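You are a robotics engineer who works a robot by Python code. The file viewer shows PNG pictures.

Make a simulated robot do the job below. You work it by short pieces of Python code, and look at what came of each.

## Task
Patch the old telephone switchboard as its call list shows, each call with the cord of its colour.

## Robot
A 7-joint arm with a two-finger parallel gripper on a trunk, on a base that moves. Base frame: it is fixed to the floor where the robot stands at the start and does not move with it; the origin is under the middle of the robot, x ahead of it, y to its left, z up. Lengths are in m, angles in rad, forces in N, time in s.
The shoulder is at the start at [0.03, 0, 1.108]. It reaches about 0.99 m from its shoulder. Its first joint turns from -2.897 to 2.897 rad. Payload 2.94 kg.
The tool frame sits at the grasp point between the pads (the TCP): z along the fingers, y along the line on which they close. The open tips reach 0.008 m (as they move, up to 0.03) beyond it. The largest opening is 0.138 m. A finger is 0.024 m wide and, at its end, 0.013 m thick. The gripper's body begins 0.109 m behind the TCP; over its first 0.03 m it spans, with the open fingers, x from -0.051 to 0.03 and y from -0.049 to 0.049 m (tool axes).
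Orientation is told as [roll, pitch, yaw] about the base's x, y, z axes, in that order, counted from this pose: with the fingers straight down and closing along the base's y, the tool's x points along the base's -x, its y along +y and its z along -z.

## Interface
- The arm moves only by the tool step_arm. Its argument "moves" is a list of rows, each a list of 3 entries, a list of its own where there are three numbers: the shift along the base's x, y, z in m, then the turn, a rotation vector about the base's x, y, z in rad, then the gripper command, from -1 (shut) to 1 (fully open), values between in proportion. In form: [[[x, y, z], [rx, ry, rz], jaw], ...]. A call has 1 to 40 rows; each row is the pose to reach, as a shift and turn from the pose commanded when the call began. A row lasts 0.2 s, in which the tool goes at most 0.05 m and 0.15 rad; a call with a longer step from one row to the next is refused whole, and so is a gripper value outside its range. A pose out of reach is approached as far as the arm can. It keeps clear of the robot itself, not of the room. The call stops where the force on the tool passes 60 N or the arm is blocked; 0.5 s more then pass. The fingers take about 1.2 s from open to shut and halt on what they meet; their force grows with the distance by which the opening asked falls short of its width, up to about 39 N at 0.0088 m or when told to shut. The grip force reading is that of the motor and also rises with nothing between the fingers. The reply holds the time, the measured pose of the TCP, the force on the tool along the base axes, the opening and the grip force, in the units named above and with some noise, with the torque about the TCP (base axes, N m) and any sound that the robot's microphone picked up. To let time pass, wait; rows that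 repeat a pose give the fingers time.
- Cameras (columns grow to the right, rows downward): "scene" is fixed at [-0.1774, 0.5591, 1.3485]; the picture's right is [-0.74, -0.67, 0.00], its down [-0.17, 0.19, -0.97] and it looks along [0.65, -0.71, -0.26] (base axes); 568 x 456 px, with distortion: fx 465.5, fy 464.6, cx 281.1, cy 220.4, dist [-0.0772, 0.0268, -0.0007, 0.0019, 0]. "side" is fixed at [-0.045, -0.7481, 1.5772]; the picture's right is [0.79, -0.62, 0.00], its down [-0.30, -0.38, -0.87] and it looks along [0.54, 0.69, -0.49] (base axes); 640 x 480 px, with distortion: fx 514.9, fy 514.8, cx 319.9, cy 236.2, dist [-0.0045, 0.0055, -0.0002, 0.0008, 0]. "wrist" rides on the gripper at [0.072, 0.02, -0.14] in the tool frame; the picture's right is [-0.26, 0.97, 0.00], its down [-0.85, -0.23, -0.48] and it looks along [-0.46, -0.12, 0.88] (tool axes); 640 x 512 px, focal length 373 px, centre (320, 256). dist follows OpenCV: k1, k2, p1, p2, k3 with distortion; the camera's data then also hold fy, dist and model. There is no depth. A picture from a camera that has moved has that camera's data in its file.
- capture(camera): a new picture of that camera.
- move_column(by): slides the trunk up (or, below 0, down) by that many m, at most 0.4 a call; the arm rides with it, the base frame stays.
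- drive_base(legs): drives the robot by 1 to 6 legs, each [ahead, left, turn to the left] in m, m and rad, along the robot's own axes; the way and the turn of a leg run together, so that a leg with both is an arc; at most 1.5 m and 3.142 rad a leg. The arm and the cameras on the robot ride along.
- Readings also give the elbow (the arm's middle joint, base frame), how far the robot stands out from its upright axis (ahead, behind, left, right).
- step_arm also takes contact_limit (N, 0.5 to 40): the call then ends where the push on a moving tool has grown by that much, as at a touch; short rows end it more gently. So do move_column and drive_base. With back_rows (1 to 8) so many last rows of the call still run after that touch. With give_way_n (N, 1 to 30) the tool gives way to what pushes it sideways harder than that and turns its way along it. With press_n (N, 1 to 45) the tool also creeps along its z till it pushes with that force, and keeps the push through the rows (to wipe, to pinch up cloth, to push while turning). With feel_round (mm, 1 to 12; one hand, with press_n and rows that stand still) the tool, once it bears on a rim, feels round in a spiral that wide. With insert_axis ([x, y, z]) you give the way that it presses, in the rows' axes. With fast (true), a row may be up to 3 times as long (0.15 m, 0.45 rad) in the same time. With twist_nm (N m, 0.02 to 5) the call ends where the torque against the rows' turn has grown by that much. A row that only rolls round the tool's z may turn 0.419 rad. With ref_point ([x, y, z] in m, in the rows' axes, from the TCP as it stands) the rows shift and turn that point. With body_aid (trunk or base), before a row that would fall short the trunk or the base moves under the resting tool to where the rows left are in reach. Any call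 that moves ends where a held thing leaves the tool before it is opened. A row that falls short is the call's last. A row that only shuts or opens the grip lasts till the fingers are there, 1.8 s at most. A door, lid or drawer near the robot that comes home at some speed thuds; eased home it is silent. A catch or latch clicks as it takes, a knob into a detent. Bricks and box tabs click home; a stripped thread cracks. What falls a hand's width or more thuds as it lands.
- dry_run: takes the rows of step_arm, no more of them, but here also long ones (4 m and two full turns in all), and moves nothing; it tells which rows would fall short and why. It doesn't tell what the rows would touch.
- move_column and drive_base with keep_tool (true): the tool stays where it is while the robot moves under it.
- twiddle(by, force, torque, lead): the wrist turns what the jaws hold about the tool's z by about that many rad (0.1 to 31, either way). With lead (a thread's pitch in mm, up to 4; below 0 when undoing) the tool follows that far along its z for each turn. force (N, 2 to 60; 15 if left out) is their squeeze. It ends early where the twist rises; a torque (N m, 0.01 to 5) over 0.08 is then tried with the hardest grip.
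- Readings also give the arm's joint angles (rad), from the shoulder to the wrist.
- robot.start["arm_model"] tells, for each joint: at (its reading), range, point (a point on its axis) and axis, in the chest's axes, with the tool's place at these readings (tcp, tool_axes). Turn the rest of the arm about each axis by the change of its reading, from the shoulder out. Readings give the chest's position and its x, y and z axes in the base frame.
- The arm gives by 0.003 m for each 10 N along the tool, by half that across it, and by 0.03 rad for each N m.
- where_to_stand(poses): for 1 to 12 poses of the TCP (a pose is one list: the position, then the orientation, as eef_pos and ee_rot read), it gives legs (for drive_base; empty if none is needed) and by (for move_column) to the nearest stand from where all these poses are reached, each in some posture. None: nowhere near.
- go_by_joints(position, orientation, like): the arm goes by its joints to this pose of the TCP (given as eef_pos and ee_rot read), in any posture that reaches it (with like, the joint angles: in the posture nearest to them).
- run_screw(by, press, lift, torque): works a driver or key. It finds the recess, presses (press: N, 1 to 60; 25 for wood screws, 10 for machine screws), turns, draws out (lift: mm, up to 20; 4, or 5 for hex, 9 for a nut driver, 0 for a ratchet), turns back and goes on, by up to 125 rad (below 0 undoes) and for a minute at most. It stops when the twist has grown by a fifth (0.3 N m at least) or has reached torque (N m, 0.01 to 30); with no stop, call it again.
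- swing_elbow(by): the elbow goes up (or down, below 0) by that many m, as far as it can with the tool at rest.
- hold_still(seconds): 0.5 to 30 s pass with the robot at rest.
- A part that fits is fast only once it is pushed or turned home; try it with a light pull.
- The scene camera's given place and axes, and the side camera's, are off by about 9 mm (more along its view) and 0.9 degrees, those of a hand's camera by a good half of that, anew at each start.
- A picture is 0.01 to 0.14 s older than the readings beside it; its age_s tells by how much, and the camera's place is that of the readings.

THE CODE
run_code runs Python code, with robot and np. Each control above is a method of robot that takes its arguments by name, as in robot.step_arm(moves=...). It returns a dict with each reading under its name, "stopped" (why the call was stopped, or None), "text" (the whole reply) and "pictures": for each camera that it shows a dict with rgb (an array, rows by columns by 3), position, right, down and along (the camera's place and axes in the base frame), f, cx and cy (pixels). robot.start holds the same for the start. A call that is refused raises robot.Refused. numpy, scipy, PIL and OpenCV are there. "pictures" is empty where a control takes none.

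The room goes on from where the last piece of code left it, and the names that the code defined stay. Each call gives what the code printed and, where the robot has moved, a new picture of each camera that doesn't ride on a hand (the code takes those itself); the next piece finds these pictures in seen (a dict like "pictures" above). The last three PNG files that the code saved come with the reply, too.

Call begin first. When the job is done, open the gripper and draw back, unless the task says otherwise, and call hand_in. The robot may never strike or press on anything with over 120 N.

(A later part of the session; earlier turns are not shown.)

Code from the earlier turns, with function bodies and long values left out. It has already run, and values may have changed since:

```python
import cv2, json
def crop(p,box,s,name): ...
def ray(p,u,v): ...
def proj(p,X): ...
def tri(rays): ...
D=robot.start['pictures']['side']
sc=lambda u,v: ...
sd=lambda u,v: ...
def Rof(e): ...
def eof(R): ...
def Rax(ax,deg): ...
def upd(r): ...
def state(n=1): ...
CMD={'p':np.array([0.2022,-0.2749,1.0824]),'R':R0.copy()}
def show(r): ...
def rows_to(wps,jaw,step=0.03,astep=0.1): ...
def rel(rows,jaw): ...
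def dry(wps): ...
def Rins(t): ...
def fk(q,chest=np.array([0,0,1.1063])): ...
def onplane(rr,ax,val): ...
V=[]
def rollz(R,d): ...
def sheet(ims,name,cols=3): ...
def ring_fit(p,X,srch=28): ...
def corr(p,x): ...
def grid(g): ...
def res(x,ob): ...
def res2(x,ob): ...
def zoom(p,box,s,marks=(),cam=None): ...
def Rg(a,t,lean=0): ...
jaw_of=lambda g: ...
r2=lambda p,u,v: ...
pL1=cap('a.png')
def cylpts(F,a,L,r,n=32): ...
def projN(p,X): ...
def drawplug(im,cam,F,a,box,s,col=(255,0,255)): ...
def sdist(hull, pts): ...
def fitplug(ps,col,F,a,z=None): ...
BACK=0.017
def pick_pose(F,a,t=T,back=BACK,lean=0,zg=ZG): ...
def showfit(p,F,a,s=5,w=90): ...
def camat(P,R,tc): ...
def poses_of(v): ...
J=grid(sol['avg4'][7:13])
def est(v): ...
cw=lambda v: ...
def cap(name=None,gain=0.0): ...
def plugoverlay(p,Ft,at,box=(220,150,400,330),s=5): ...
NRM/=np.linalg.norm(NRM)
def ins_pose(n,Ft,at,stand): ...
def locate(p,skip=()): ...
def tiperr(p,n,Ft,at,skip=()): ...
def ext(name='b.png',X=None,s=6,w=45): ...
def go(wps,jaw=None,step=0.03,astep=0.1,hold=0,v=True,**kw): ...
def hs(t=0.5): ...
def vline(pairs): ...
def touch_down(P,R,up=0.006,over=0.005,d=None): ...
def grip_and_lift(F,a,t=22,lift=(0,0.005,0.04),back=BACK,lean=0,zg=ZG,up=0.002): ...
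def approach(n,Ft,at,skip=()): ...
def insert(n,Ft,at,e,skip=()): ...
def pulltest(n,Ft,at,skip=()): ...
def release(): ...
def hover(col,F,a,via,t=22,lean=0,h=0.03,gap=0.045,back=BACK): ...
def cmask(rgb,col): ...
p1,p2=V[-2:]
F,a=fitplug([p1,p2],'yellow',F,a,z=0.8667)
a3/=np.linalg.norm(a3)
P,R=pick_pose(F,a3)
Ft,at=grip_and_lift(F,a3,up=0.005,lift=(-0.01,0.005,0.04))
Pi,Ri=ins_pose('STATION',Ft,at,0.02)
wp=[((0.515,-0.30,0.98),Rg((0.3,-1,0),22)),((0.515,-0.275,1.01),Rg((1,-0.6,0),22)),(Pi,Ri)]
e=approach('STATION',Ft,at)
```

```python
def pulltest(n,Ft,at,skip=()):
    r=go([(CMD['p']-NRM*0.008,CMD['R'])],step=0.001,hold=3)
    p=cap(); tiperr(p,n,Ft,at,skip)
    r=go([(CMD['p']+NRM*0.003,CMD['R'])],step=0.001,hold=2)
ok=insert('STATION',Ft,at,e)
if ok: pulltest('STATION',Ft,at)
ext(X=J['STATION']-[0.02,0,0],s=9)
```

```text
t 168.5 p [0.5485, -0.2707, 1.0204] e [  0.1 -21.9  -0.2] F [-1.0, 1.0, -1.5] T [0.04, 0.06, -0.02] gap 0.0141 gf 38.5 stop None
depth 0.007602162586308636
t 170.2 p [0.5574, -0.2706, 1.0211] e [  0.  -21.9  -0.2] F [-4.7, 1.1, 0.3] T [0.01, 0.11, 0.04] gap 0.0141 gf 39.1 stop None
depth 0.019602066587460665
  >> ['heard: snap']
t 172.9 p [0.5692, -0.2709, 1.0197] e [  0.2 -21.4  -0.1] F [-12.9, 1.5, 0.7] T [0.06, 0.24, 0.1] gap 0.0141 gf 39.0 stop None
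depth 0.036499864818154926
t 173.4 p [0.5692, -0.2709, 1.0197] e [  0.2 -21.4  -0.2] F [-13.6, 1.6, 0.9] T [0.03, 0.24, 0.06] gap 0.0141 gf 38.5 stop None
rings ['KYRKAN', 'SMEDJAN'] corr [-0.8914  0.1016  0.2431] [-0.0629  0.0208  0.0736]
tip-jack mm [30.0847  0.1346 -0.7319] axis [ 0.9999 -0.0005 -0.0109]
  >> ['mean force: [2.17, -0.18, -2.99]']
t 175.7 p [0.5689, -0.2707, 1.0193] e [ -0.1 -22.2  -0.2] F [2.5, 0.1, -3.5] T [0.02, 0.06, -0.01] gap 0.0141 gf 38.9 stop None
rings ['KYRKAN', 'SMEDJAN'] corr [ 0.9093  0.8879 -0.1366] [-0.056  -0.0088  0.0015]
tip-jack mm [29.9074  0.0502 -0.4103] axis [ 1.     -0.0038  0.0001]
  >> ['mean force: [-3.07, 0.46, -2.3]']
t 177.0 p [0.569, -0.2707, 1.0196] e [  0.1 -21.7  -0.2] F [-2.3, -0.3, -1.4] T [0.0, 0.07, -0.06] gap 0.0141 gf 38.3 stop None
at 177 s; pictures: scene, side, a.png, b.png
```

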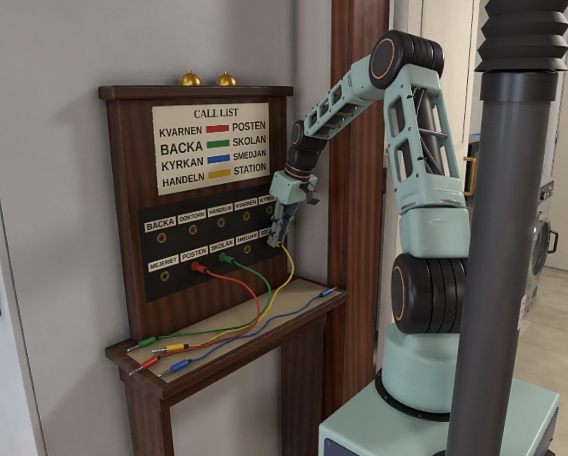

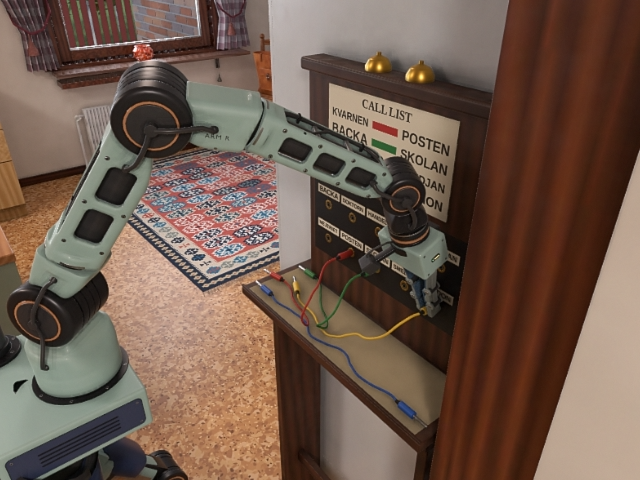

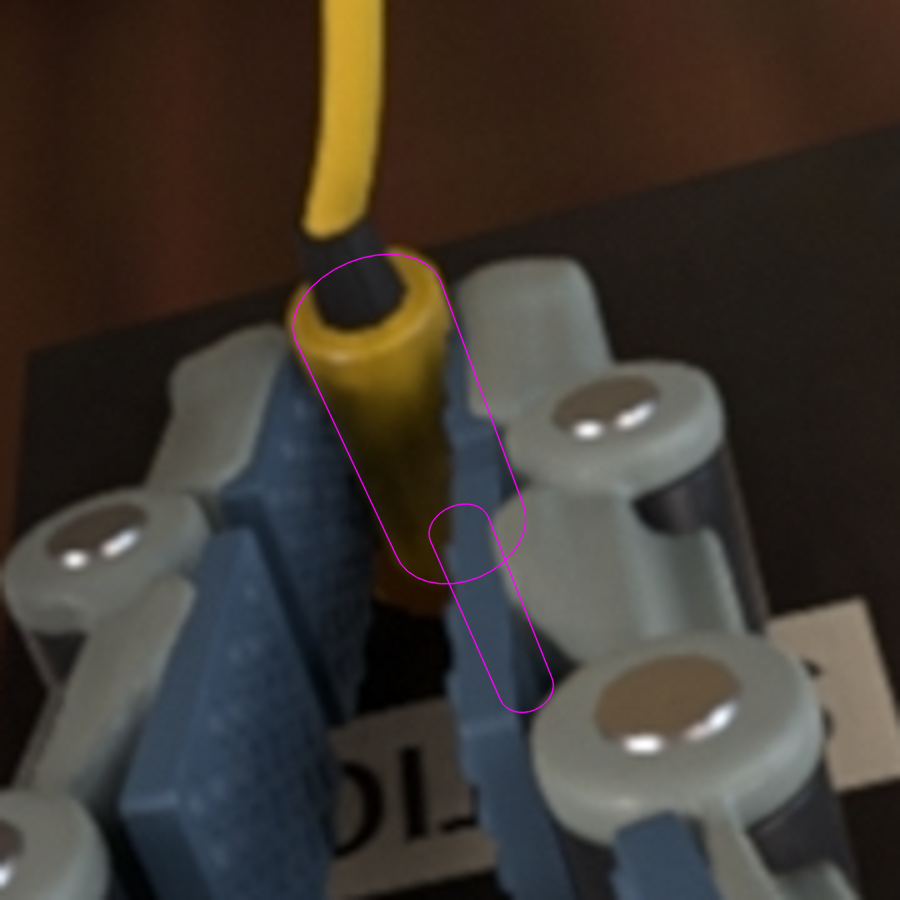

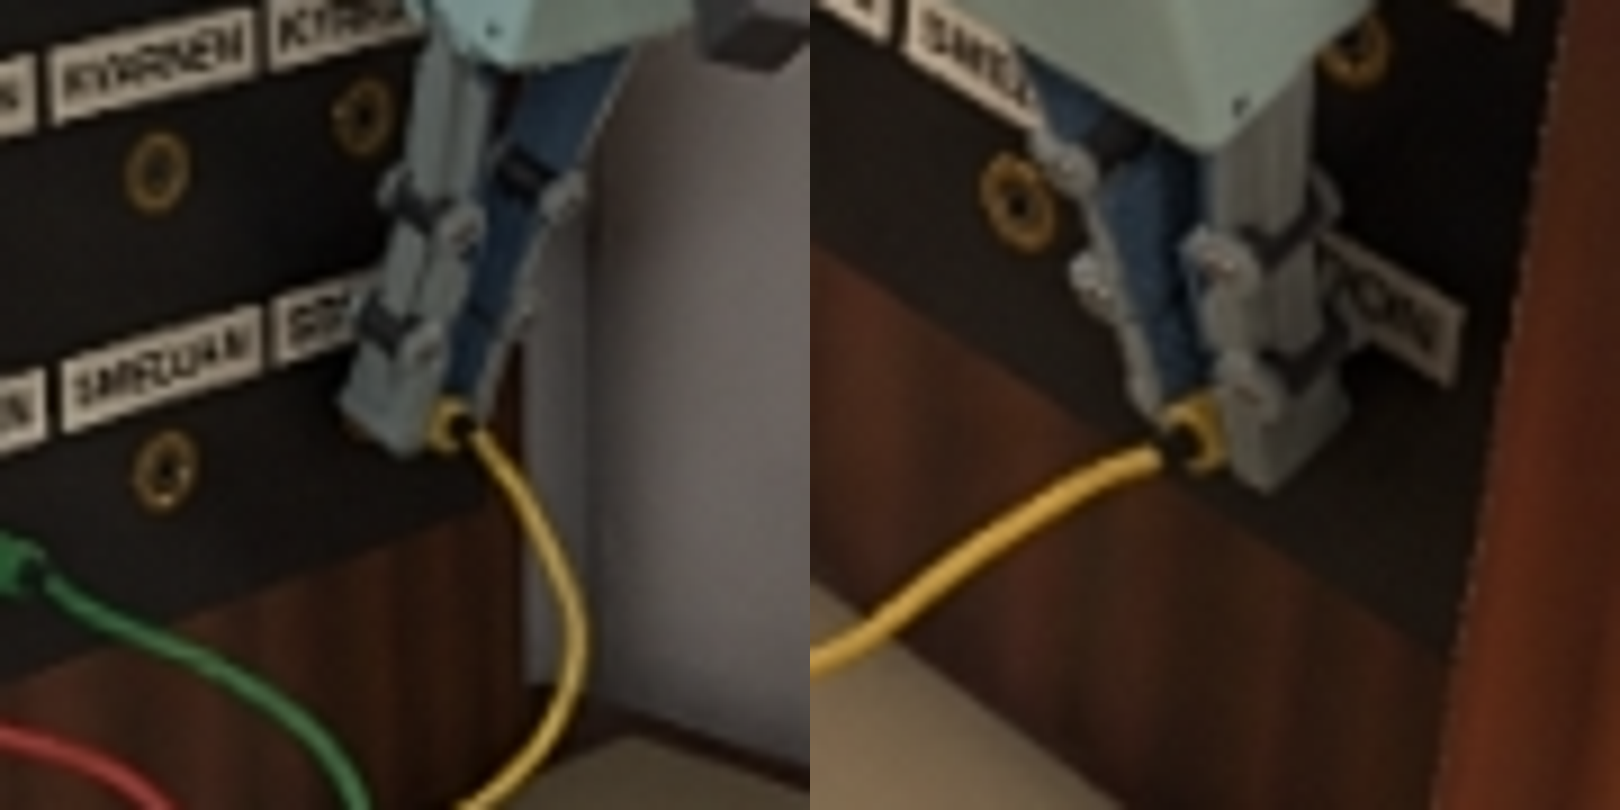

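```python
release()
r=go([((0.46,-0.17,1.10),Rins(5)),((0.45,-0.09,1.07),Rins(-5))],jaw=1,hold=2)
p=cap('a.png',gain=0.3)
r=go([((0.45,0.03,1.07),Rg((1,0.5,0),0))],jaw=1,hold=2)
pS=cap('b.png',gain=0.3)
```

```text
>> ['mean force: [0.0, 0.3, -0.01]']
t 180.7 p [0.5123, -0.2702, 1.0804] e [  0.1 -21.7  -0.2] F [-0.1, 0.0, -0.8] T [0.01, 0.0, 0.03] gap 0.0316 gf 0.1 stop None
  >> ['mean force: [-0.09, 0.32, -0.24]']
t 182.9 p [0.4504, -0.0902, 1.0697] e [0.1 4.9 0.1] F [-0.5, -0.2, -0.1] T [-0.02, 0.0, -0.03] gap 0.138 gf 0.1 stop None
  >> ['mean force: [-0.18, 0.4, 0.05]']
t 184.5 p [0.4493, 0.0301, 1.0695] e [ 0.   0.1 26.9] F [0.9, 0.7, 0.7] T [0.0, 0.0, 0.0] gap 0.138 gf 0.0 stop None
at 185 s; pictures: scene, side, a.png, b.png
```

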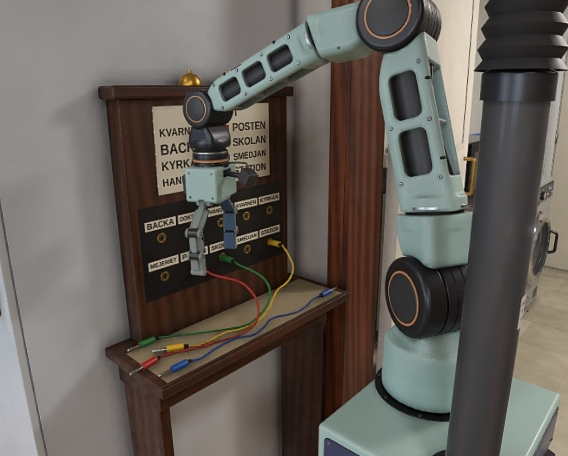

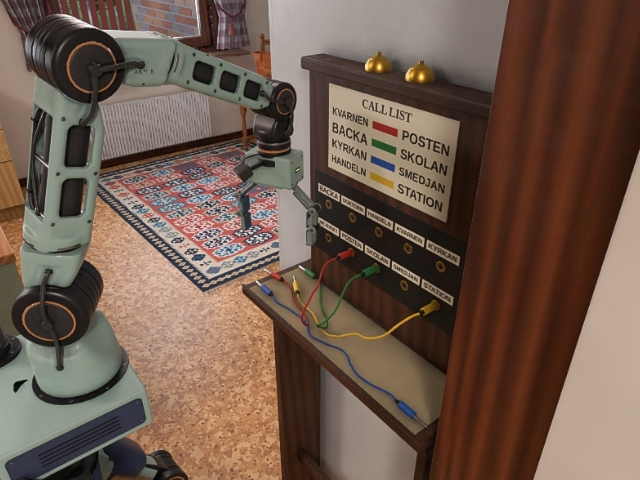

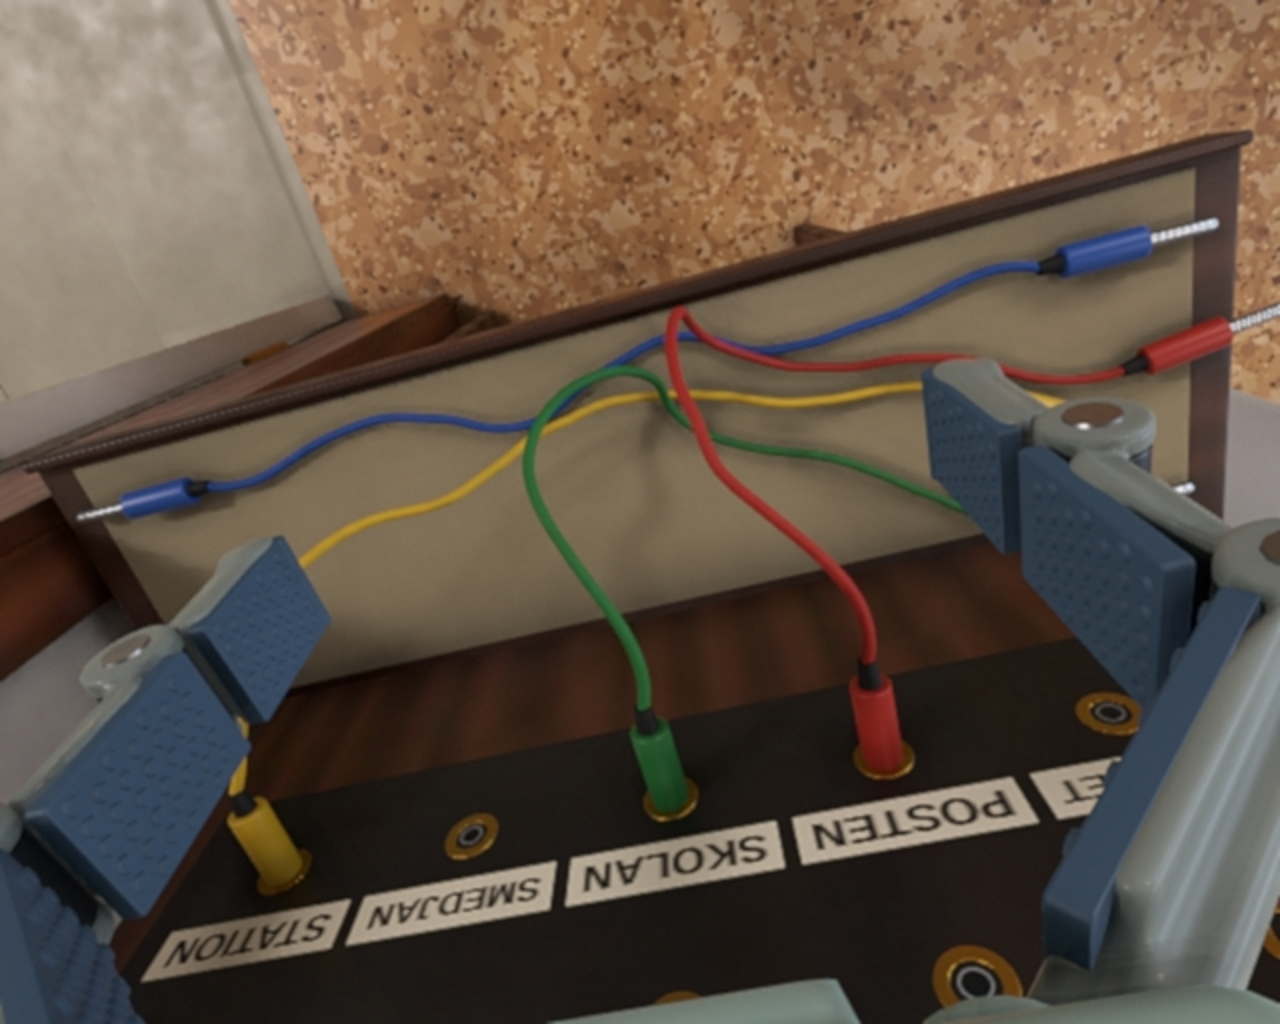

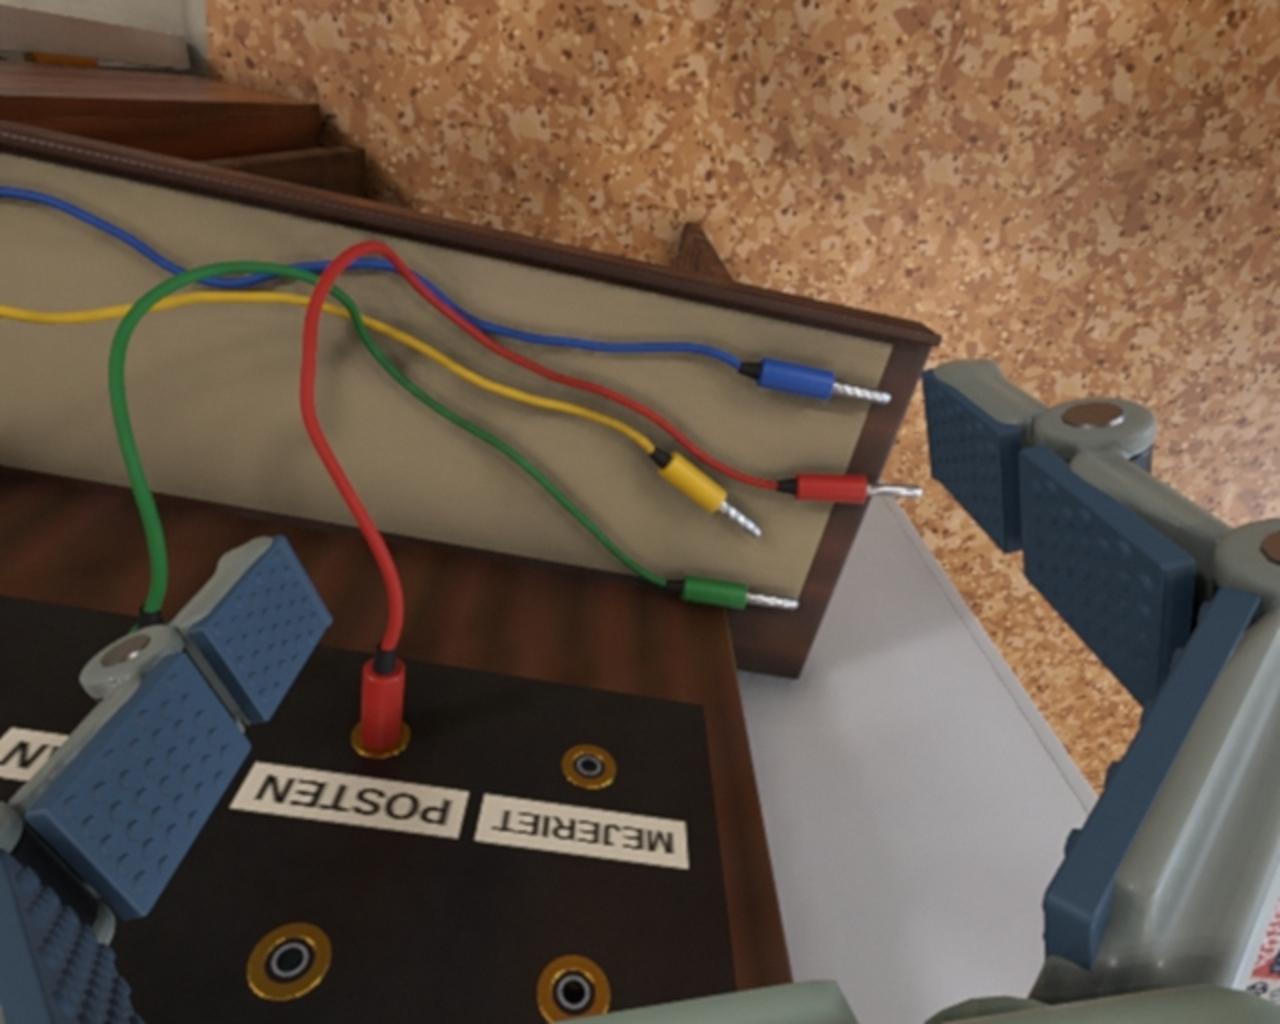

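```python
for c,F0,a0 in [('blue',(0.467,0.134),(0,1)),('red',(0.515,0.169),(-0.2,1)),('yellow',(0.535,0.10),(0.4,1)),('green',(0.58,0.135),(-0.1,1))]:
    print(c,fitplug([pS],c,F0+(0.8667,),np.array(a0+(0,))/np.linalg.norm(a0)))
print('lip',onplane(r2(pL1,782,0),2,0.859),onplane(r2(pL1,812,380),2,0.859),onplane(r2(pL1,822,0),2,0.87))
F,a=hover('blue',np.array([0.467,0.134,0.8667]),(0,1,0),[((0.46,0.10,1.04),Rg((0.1,1,0),20))],gap=0.035)
```

```text
blue (array([0.4677, 0.1344, 0.8667]), array([0.0099, 1.    , 0.    ]))
red (array([0.5167, 0.1689, 0.8667]), array([-0.1345,  0.9909,  0.    ]))
yellow (array([0.5369, 0.0977, 0.8667]), array([0.4888, 0.8724, 0.    ]))
green (array([0.5915, 0.1261, 0.8667]), array([-0.0097,  1.    ,  0.    ]))
lip [0.4431 0.0278 0.859 ] [0.444  0.1447 0.859 ] [0.4364 0.027  0.87  ]
[0.4685 0.1347 0.8667] [0.0093 1.     0.    ]
  >> ['mean force: [-0.45, -0.05, 0.04]']
t 189.6 p [0.4682, 0.1073, 0.9221] e [  0.2 -21.9  89.4] F [0.2, -0.2, 0.2] T [-0.01, -0.02, 0.02] gap 0.0344 gf 0.1 stop None
[0.627, 0.576, 0.792, 1.991, -0.031, 0.693, -1.466]
[0.4684 0.1348 0.8667] [0.0073 1.     0.    ] (array([0.4683, 0.1349, 0.8667]), array([0.006, 1.   , 0.   ]))
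at 190 s; pictures: scene, side, a.png
```

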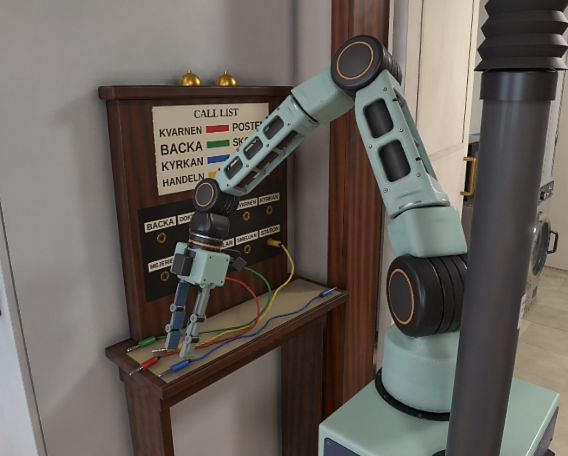

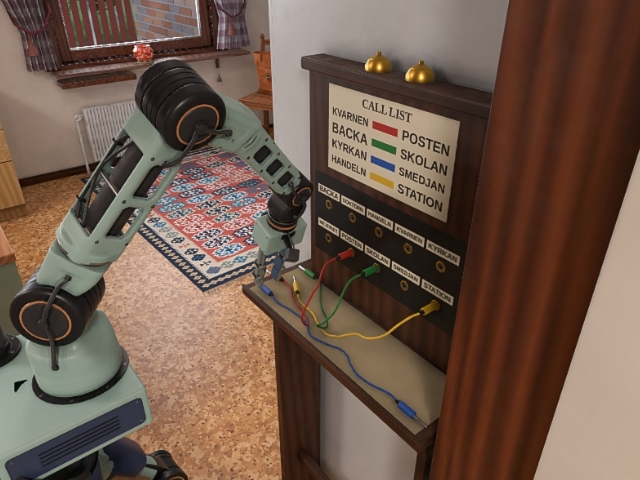

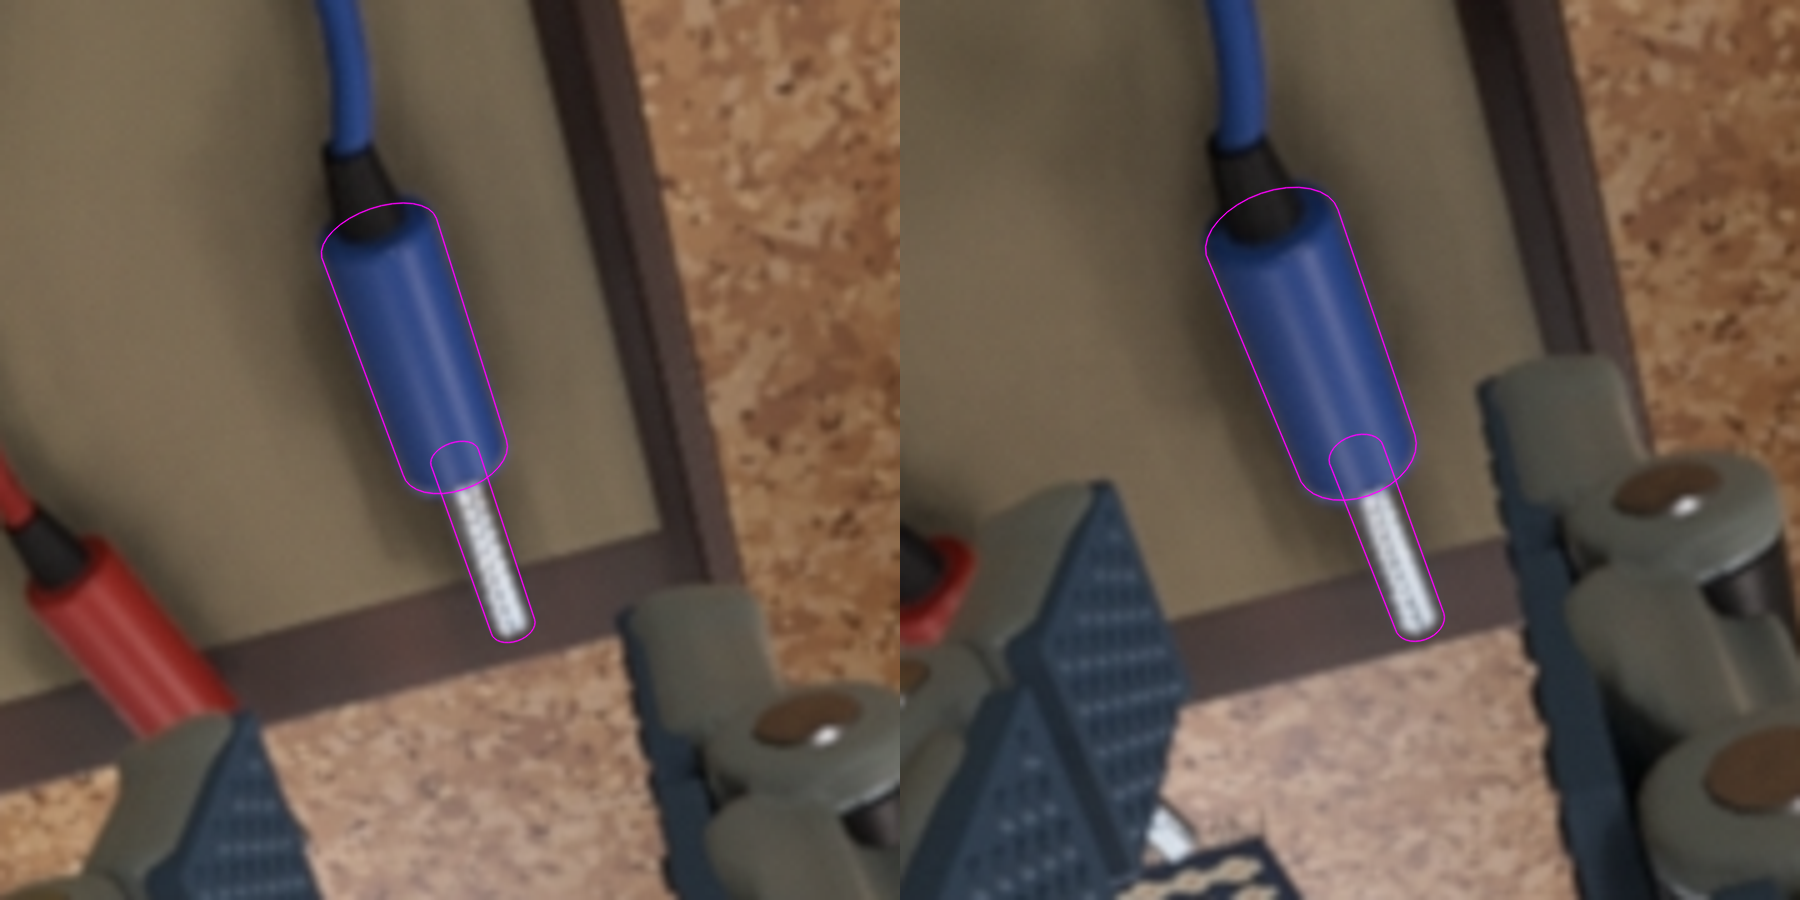

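```python
P,R=pick_pose(F,a)
r=go([(P+[0.0005,0,0.017],R)],jaw=jaw_of(0.0205),step=0.005,hold=2)
Ft,at=grip_and_lift(F+[0.0005,0,0],a,up=0.005,lift=(0,-0.003,0.03))
Pi,Ri=ins_pose('SMEDJAN',Ft,at,0.02); print(Pi)
wp=[((0.42,0.08,0.94),Rg((0,1,0),22)),((0.42,0.0,0.99),Rg((0.3,1,0),22)),((0.45,-0.09,1.05),Rg((0.8,1,0),22)),((0.49,-0.16,1.05),Rg((1,0.3,0),22)),(Pi,Ri)]
dry(wp)
```

```text
>> ['mean force: [0.1, 0.14, -0.04]']
t 190.7 p [0.4687, 0.1085, 0.9091] e [ -0.2 -22.2  89.6] F [0.0, 0.2, -0.2] T [0.01, -0.02, 0.0] gap 0.0209 gf 0.3 stop None
stopped True at [0.4687 0.1078 0.8926] rel -1.0558010186595412 [0.5, -0.4, 0.8]
  >> ['mean force: [0.04, 0.24, 0.2]']
t 195.5 p [0.4682, 0.1085, 0.892] e [ -0.2 -22.2  89.6] F [-0.3, -0.4, 0.1] T [0.01, 0.02, -0.02] gap 0.0141 gf 39.1 stop None
Ft [-0.0152  0.      0.0335] at [-0.9266  0.      0.376 ]
  >> ['mean force: [-0.3, 0.08, -0.53]']
t 196.8 p [0.4684, 0.105, 0.9223] e [ -0.2 -22.2  89.6] F [0.3, 0.5, 0.0] T [-0.01, -0.04, 0.02] gap 0.0141 gf 38.7 stop None
[ 0.5206 -0.1903  1.02  ]
every row is in reach
at 197 s; pictures: scene, side, a.png
```

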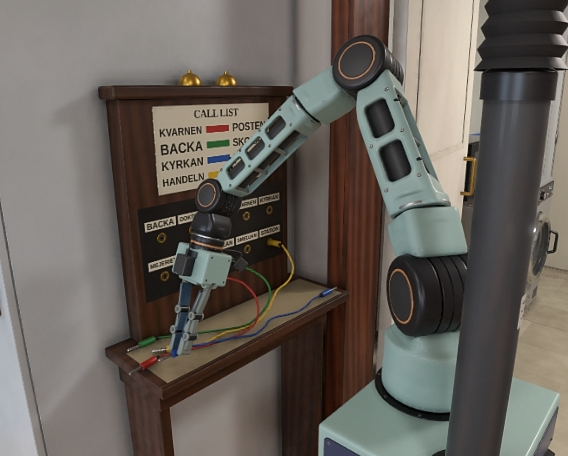

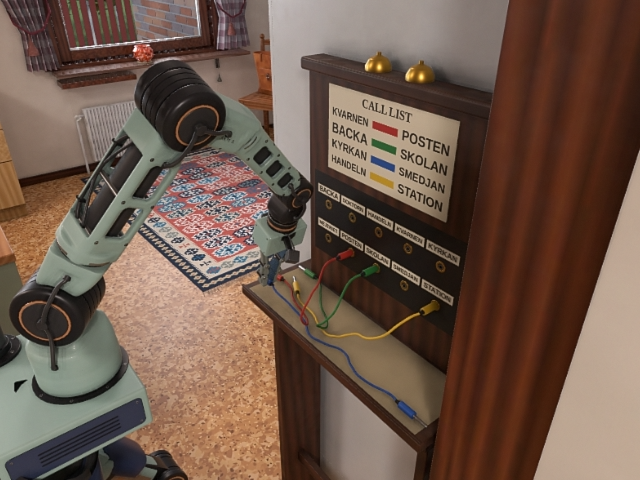

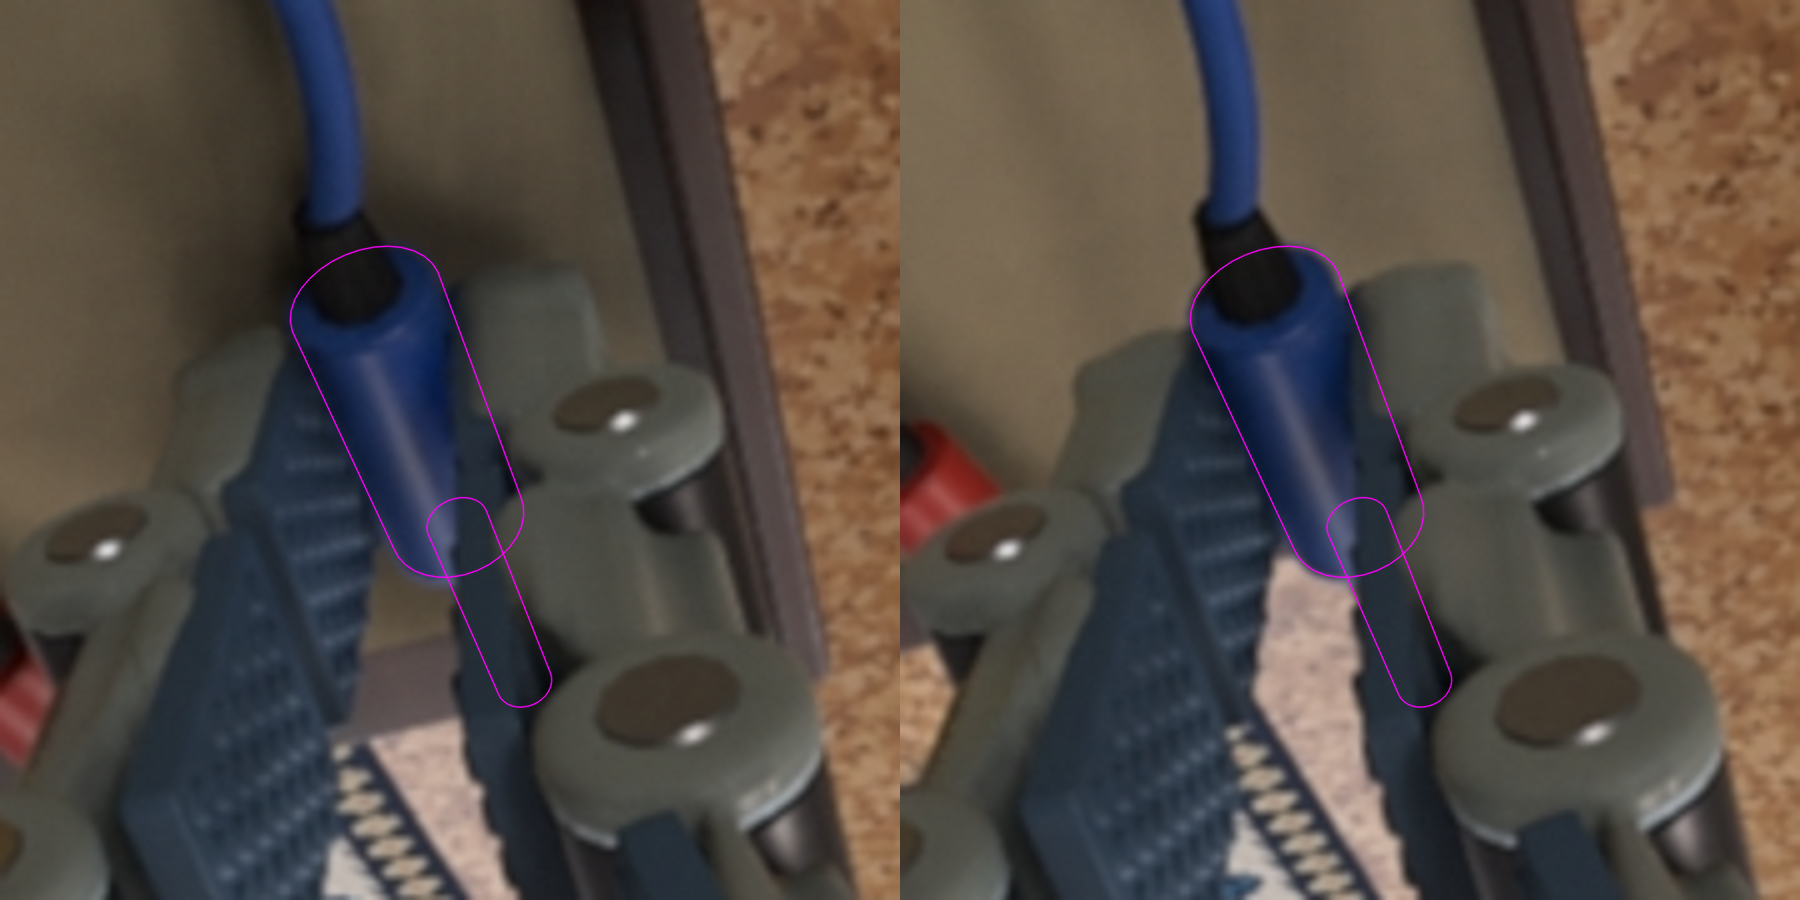

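```python
r=go([((0.41,0.085,0.94),Rg((0.1,1,0),22)),((0.40,0.03,1.0),Rg((0.4,1,0),22)),((0.42,-0.04,1.07),Rg((0.8,1,0),22))],step=0.012,astep=0.06,hold=2)
p=cap('a.png',gain=0.3)
```

```text
>> ['mean force: [0.15, -0.53, 0.43]']
t 201.7 p [0.4203, -0.04, 1.0683] e [  0.1 -22.1  51.2] F [0.0, 0.5, 0.1] T [-0.01, 0.01, -0.03] gap 0.0141 gf 38.4 stop None
at 202 s; pictures: scene, side, a.png
```

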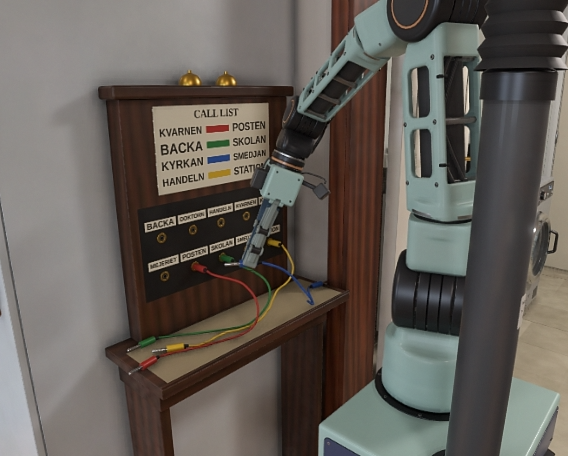

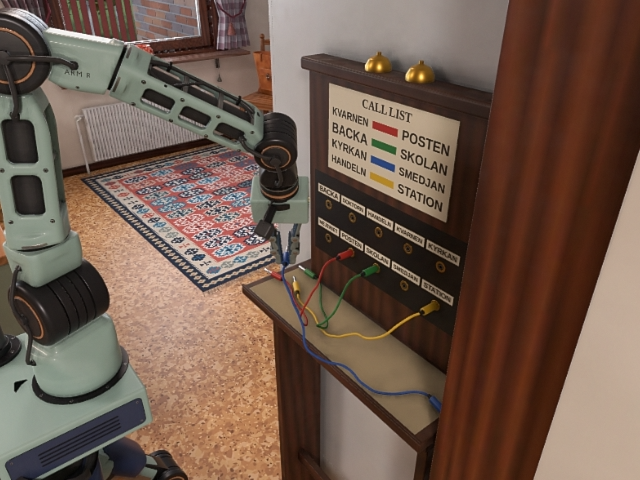

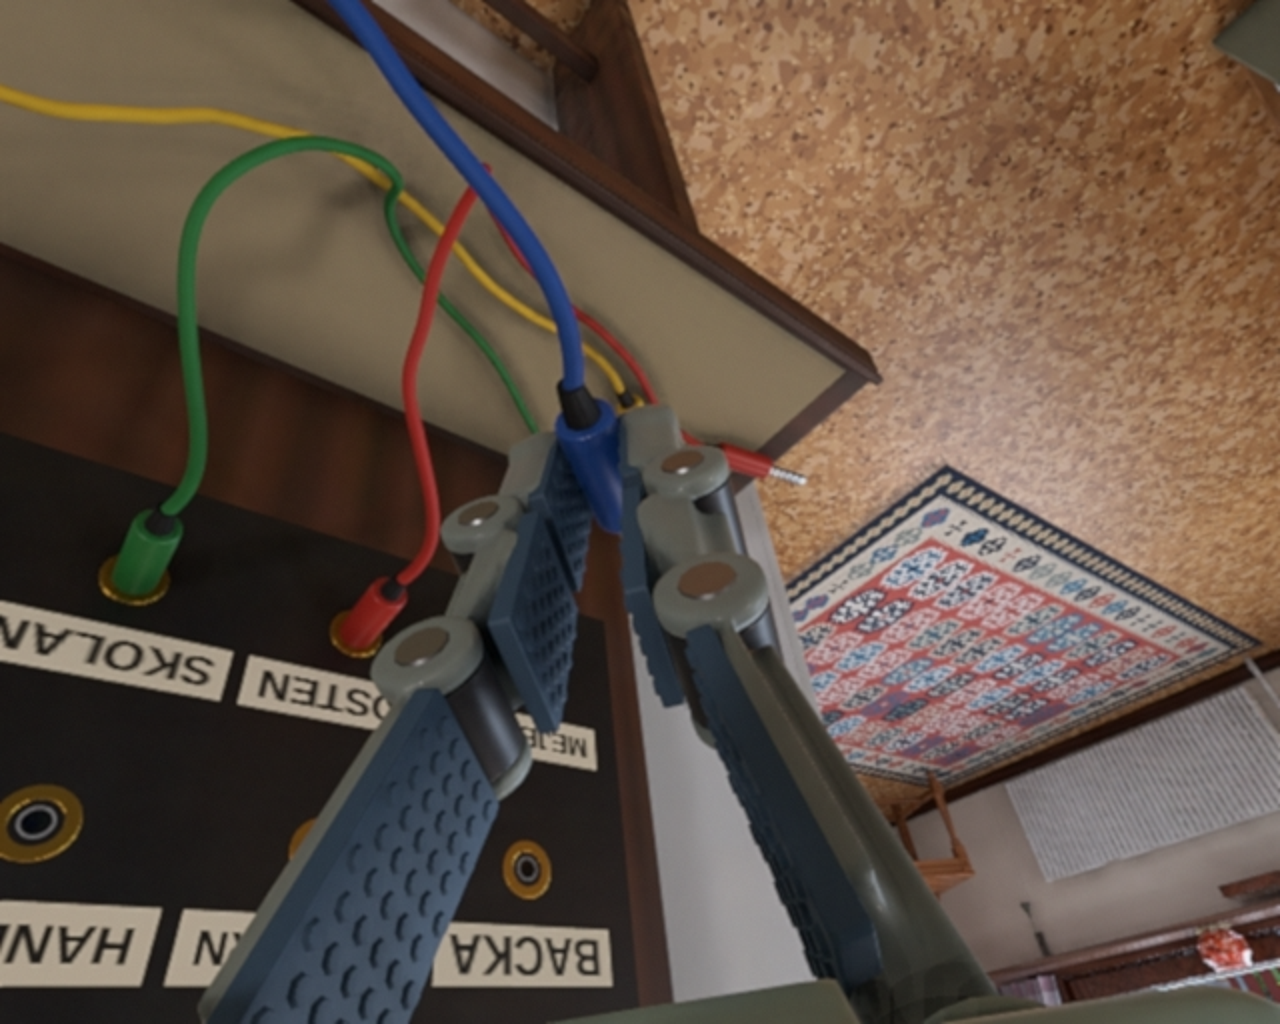

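```python
crop(seen['side'],(330,330,470,440),7,'c.png')
a2=np.array([0,1.,0]); F2=np.array([0.467,0.137,0.8667]); R2=Rg(a2,22); P2=F2-R2@Ft
r=go([((0.43,0.04,1.0),Rg((0.4,1,0),22)),((0.46,0.10,0.94),Rg((0.05,1,0),22)),(P2+[0,0,0.02],R2)],step=0.012,astep=0.06,hold=2)
p=cap('a.png',gain=0.3)
```

```text
>> ['mean force: [0.73, -0.48, -0.56]']
t 206.2 p [0.4669, 0.1108, 0.9137] e [  0.1 -21.9  90. ] F [-0.4, -0.9, -0.5] T [0.0, -0.06, 0.03] gap 0.0141 gf 38.6 stop None
at 206 s; pictures: scene, side, c.png, a.png
```

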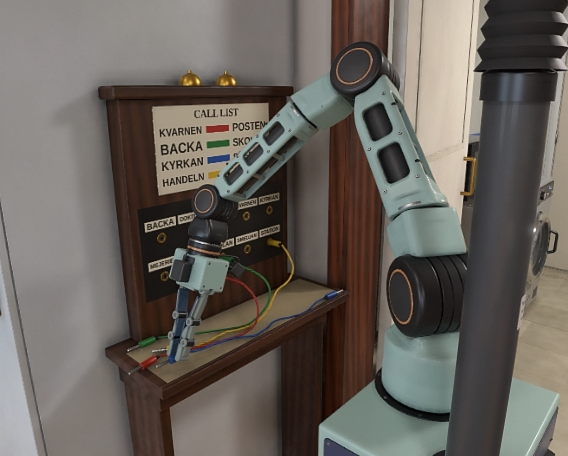

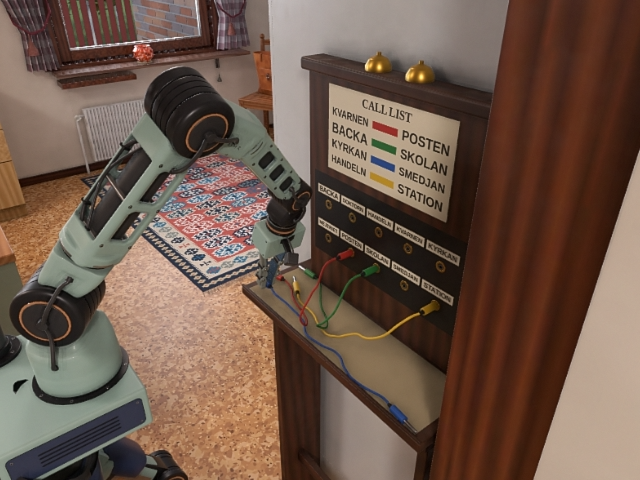

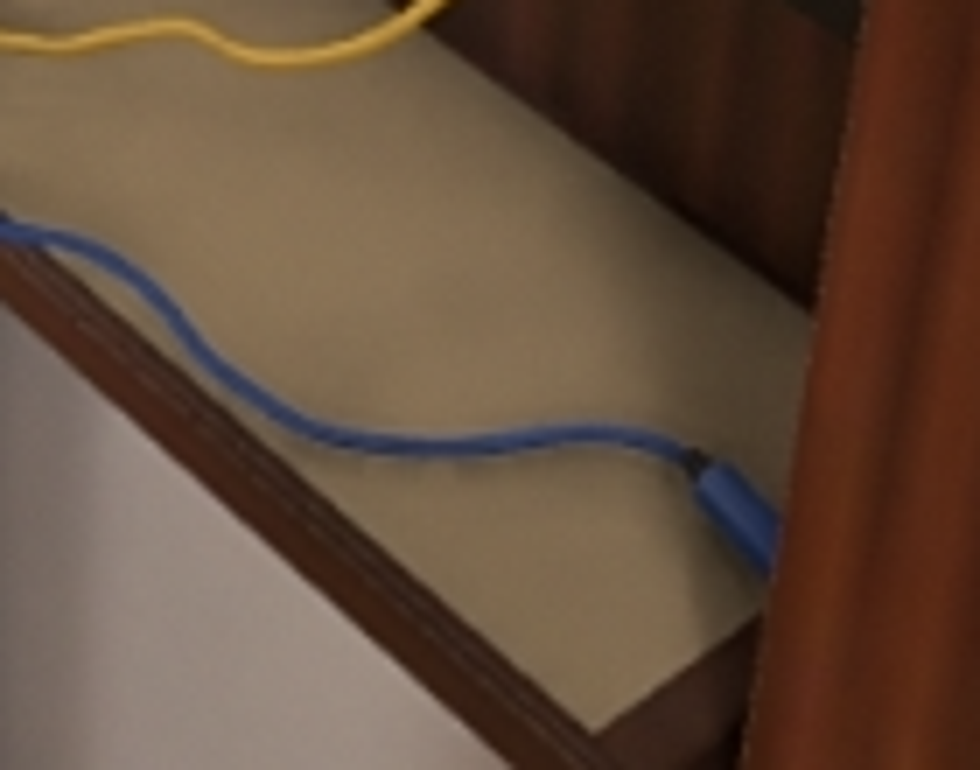

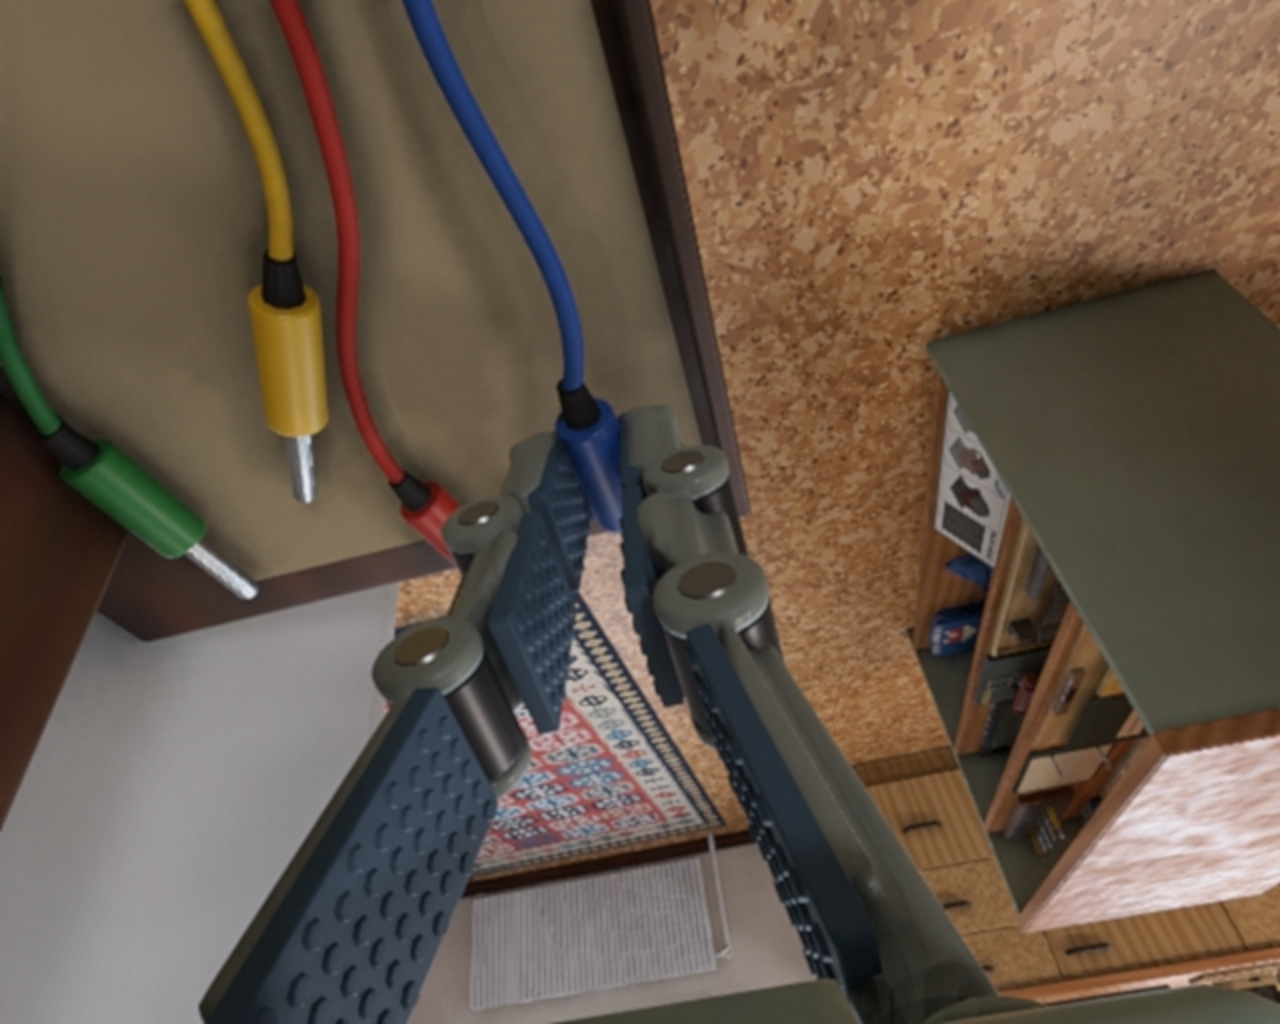

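```python
def side_xy(p,col,box):
    m=cmask(p['rgb'],col).astype(np.uint8); mm=np.zeros_like(m); mm[box[1]:box[3],box[0]:box[2]]=m[box[1]:box[3],box[0]:box[2]]
    mm=cv2.morphologyEx(mm,cv2.MORPH_OPEN,cv2.getStructuringElement(cv2.MORPH_ELLIPSE,(6,6)))
    v,u=np.nonzero(mm); return onplane(ray(p,u.mean(),v.mean()),2,0.8667)
BX=(350,370,450,440)
off=np.array([0.465,-0.340,0.8667])-side_xy(D,'blue',BX)
def blueR():
    p=robot.capture(camera='side')['pictures']['side']; X=side_xy(p,'blue',BX)+off; print('blue R centre',X); return p
ims=[zoom(blueR(),(280,280,460,440),4)]
r=go([(P2+[0.0,-0.012,0.02],R2)],step=0.004,hold=3,v=False); ims.append(zoom(blueR(),(280,280,460,440),4))
r=go([(P2+[0.0,-0.012,0.004],R2)],step=0.004,hold=3,v=False); ims.append(zoom(blueR(),(280,280,460,440),4))
sheet(ims,'a.png',3)
```

```text
blue R centre [ 0.4457 -0.3374  0.8667]
blue R centre [ 0.4691 -0.3439  0.8667]
blue R centre [ 0.47   -0.3451  0.8667]
at 209 s; pictures: scene, side
```

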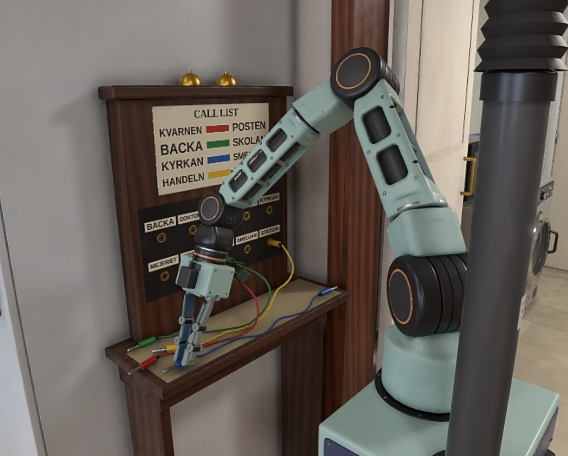

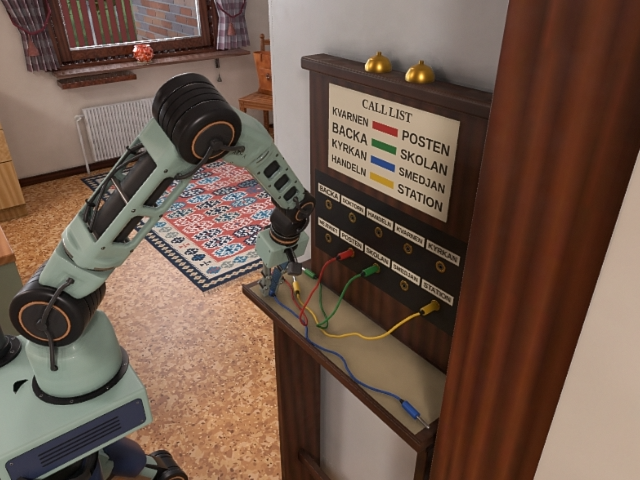

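```python
r=touch_down(P2+[0,-0.012,0],R2,up=0.003,over=0.002)
r=go([(CMD['p'],CMD['R'])],jaw=jaw_of(0.0205),hold=3)
r=go([(CMD['p']+[0,0,0.04],CMD['R'])],step=0.008,hold=2)
p=cap('c.png',gain=0.3); blueR()
F,a=hover('blue',np.array([0.47,-0.36,0.8667]),(0,-1,0),[((0.45,0.08,1.04),Rg((0.3,1,0),18)),((0.46,-0.08,1.08),Rg((1,0,0),15)),((0.46,-0.27,1.05),Rg((0.4,-1,0),18))],gap=0.035)
```

```text
stopped True at [0.467  0.0983 0.8911] rel 0.9106222299987143 [-0.8, -0.4, -0.2]
  >> ['mean force: [0.33, -0.07, 0.14]']
t 213.0 p [0.4665, 0.0986, 0.8913] e [  0.1 -22.1  90. ] F [-0.1, -0.3, -0.3] T [-0.01, 0.01, -0.01] gap 0.0204 gf 0.0 stop None
  >> ['mean force: [-0.39, 0.11, -0.11]']
t 214.7 p [0.4664, 0.0979, 0.9308] e [  0.1 -22.1  90. ] F [0.9, -0.7, 1.0] T [0.0, 0.01, -0.02] gap 0.0204 gf 0.1 stop None
blue R centre [ 0.4706 -0.345   0.8667]
[ 0.4692 -0.359   0.8667] [-0.0966 -0.9953  0.    ]
  >> ['mean force: [0.03, 0.06, 0.0]']
t 223.5 p [0.4707, -0.3311, 0.9217] e [ -0.3 -22.  -95.4] F [-0.8, -1.5, -1.0] T [0.04, -0.02, -0.01] gap 0.0342 gf 0.0 stop None
[0.653, 0.599, 0.241, 1.737, -0.714, 0.81, 1.703]
[ 0.4691 -0.3593  0.8667] [-0.0967 -0.9953  0.    ] (array([ 0.4691, -0.3596,  0.8667]), array([-0.0969, -0.9953,  0.    ]))
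at 224 s; pictures: scene, side, c.png, a.png
```

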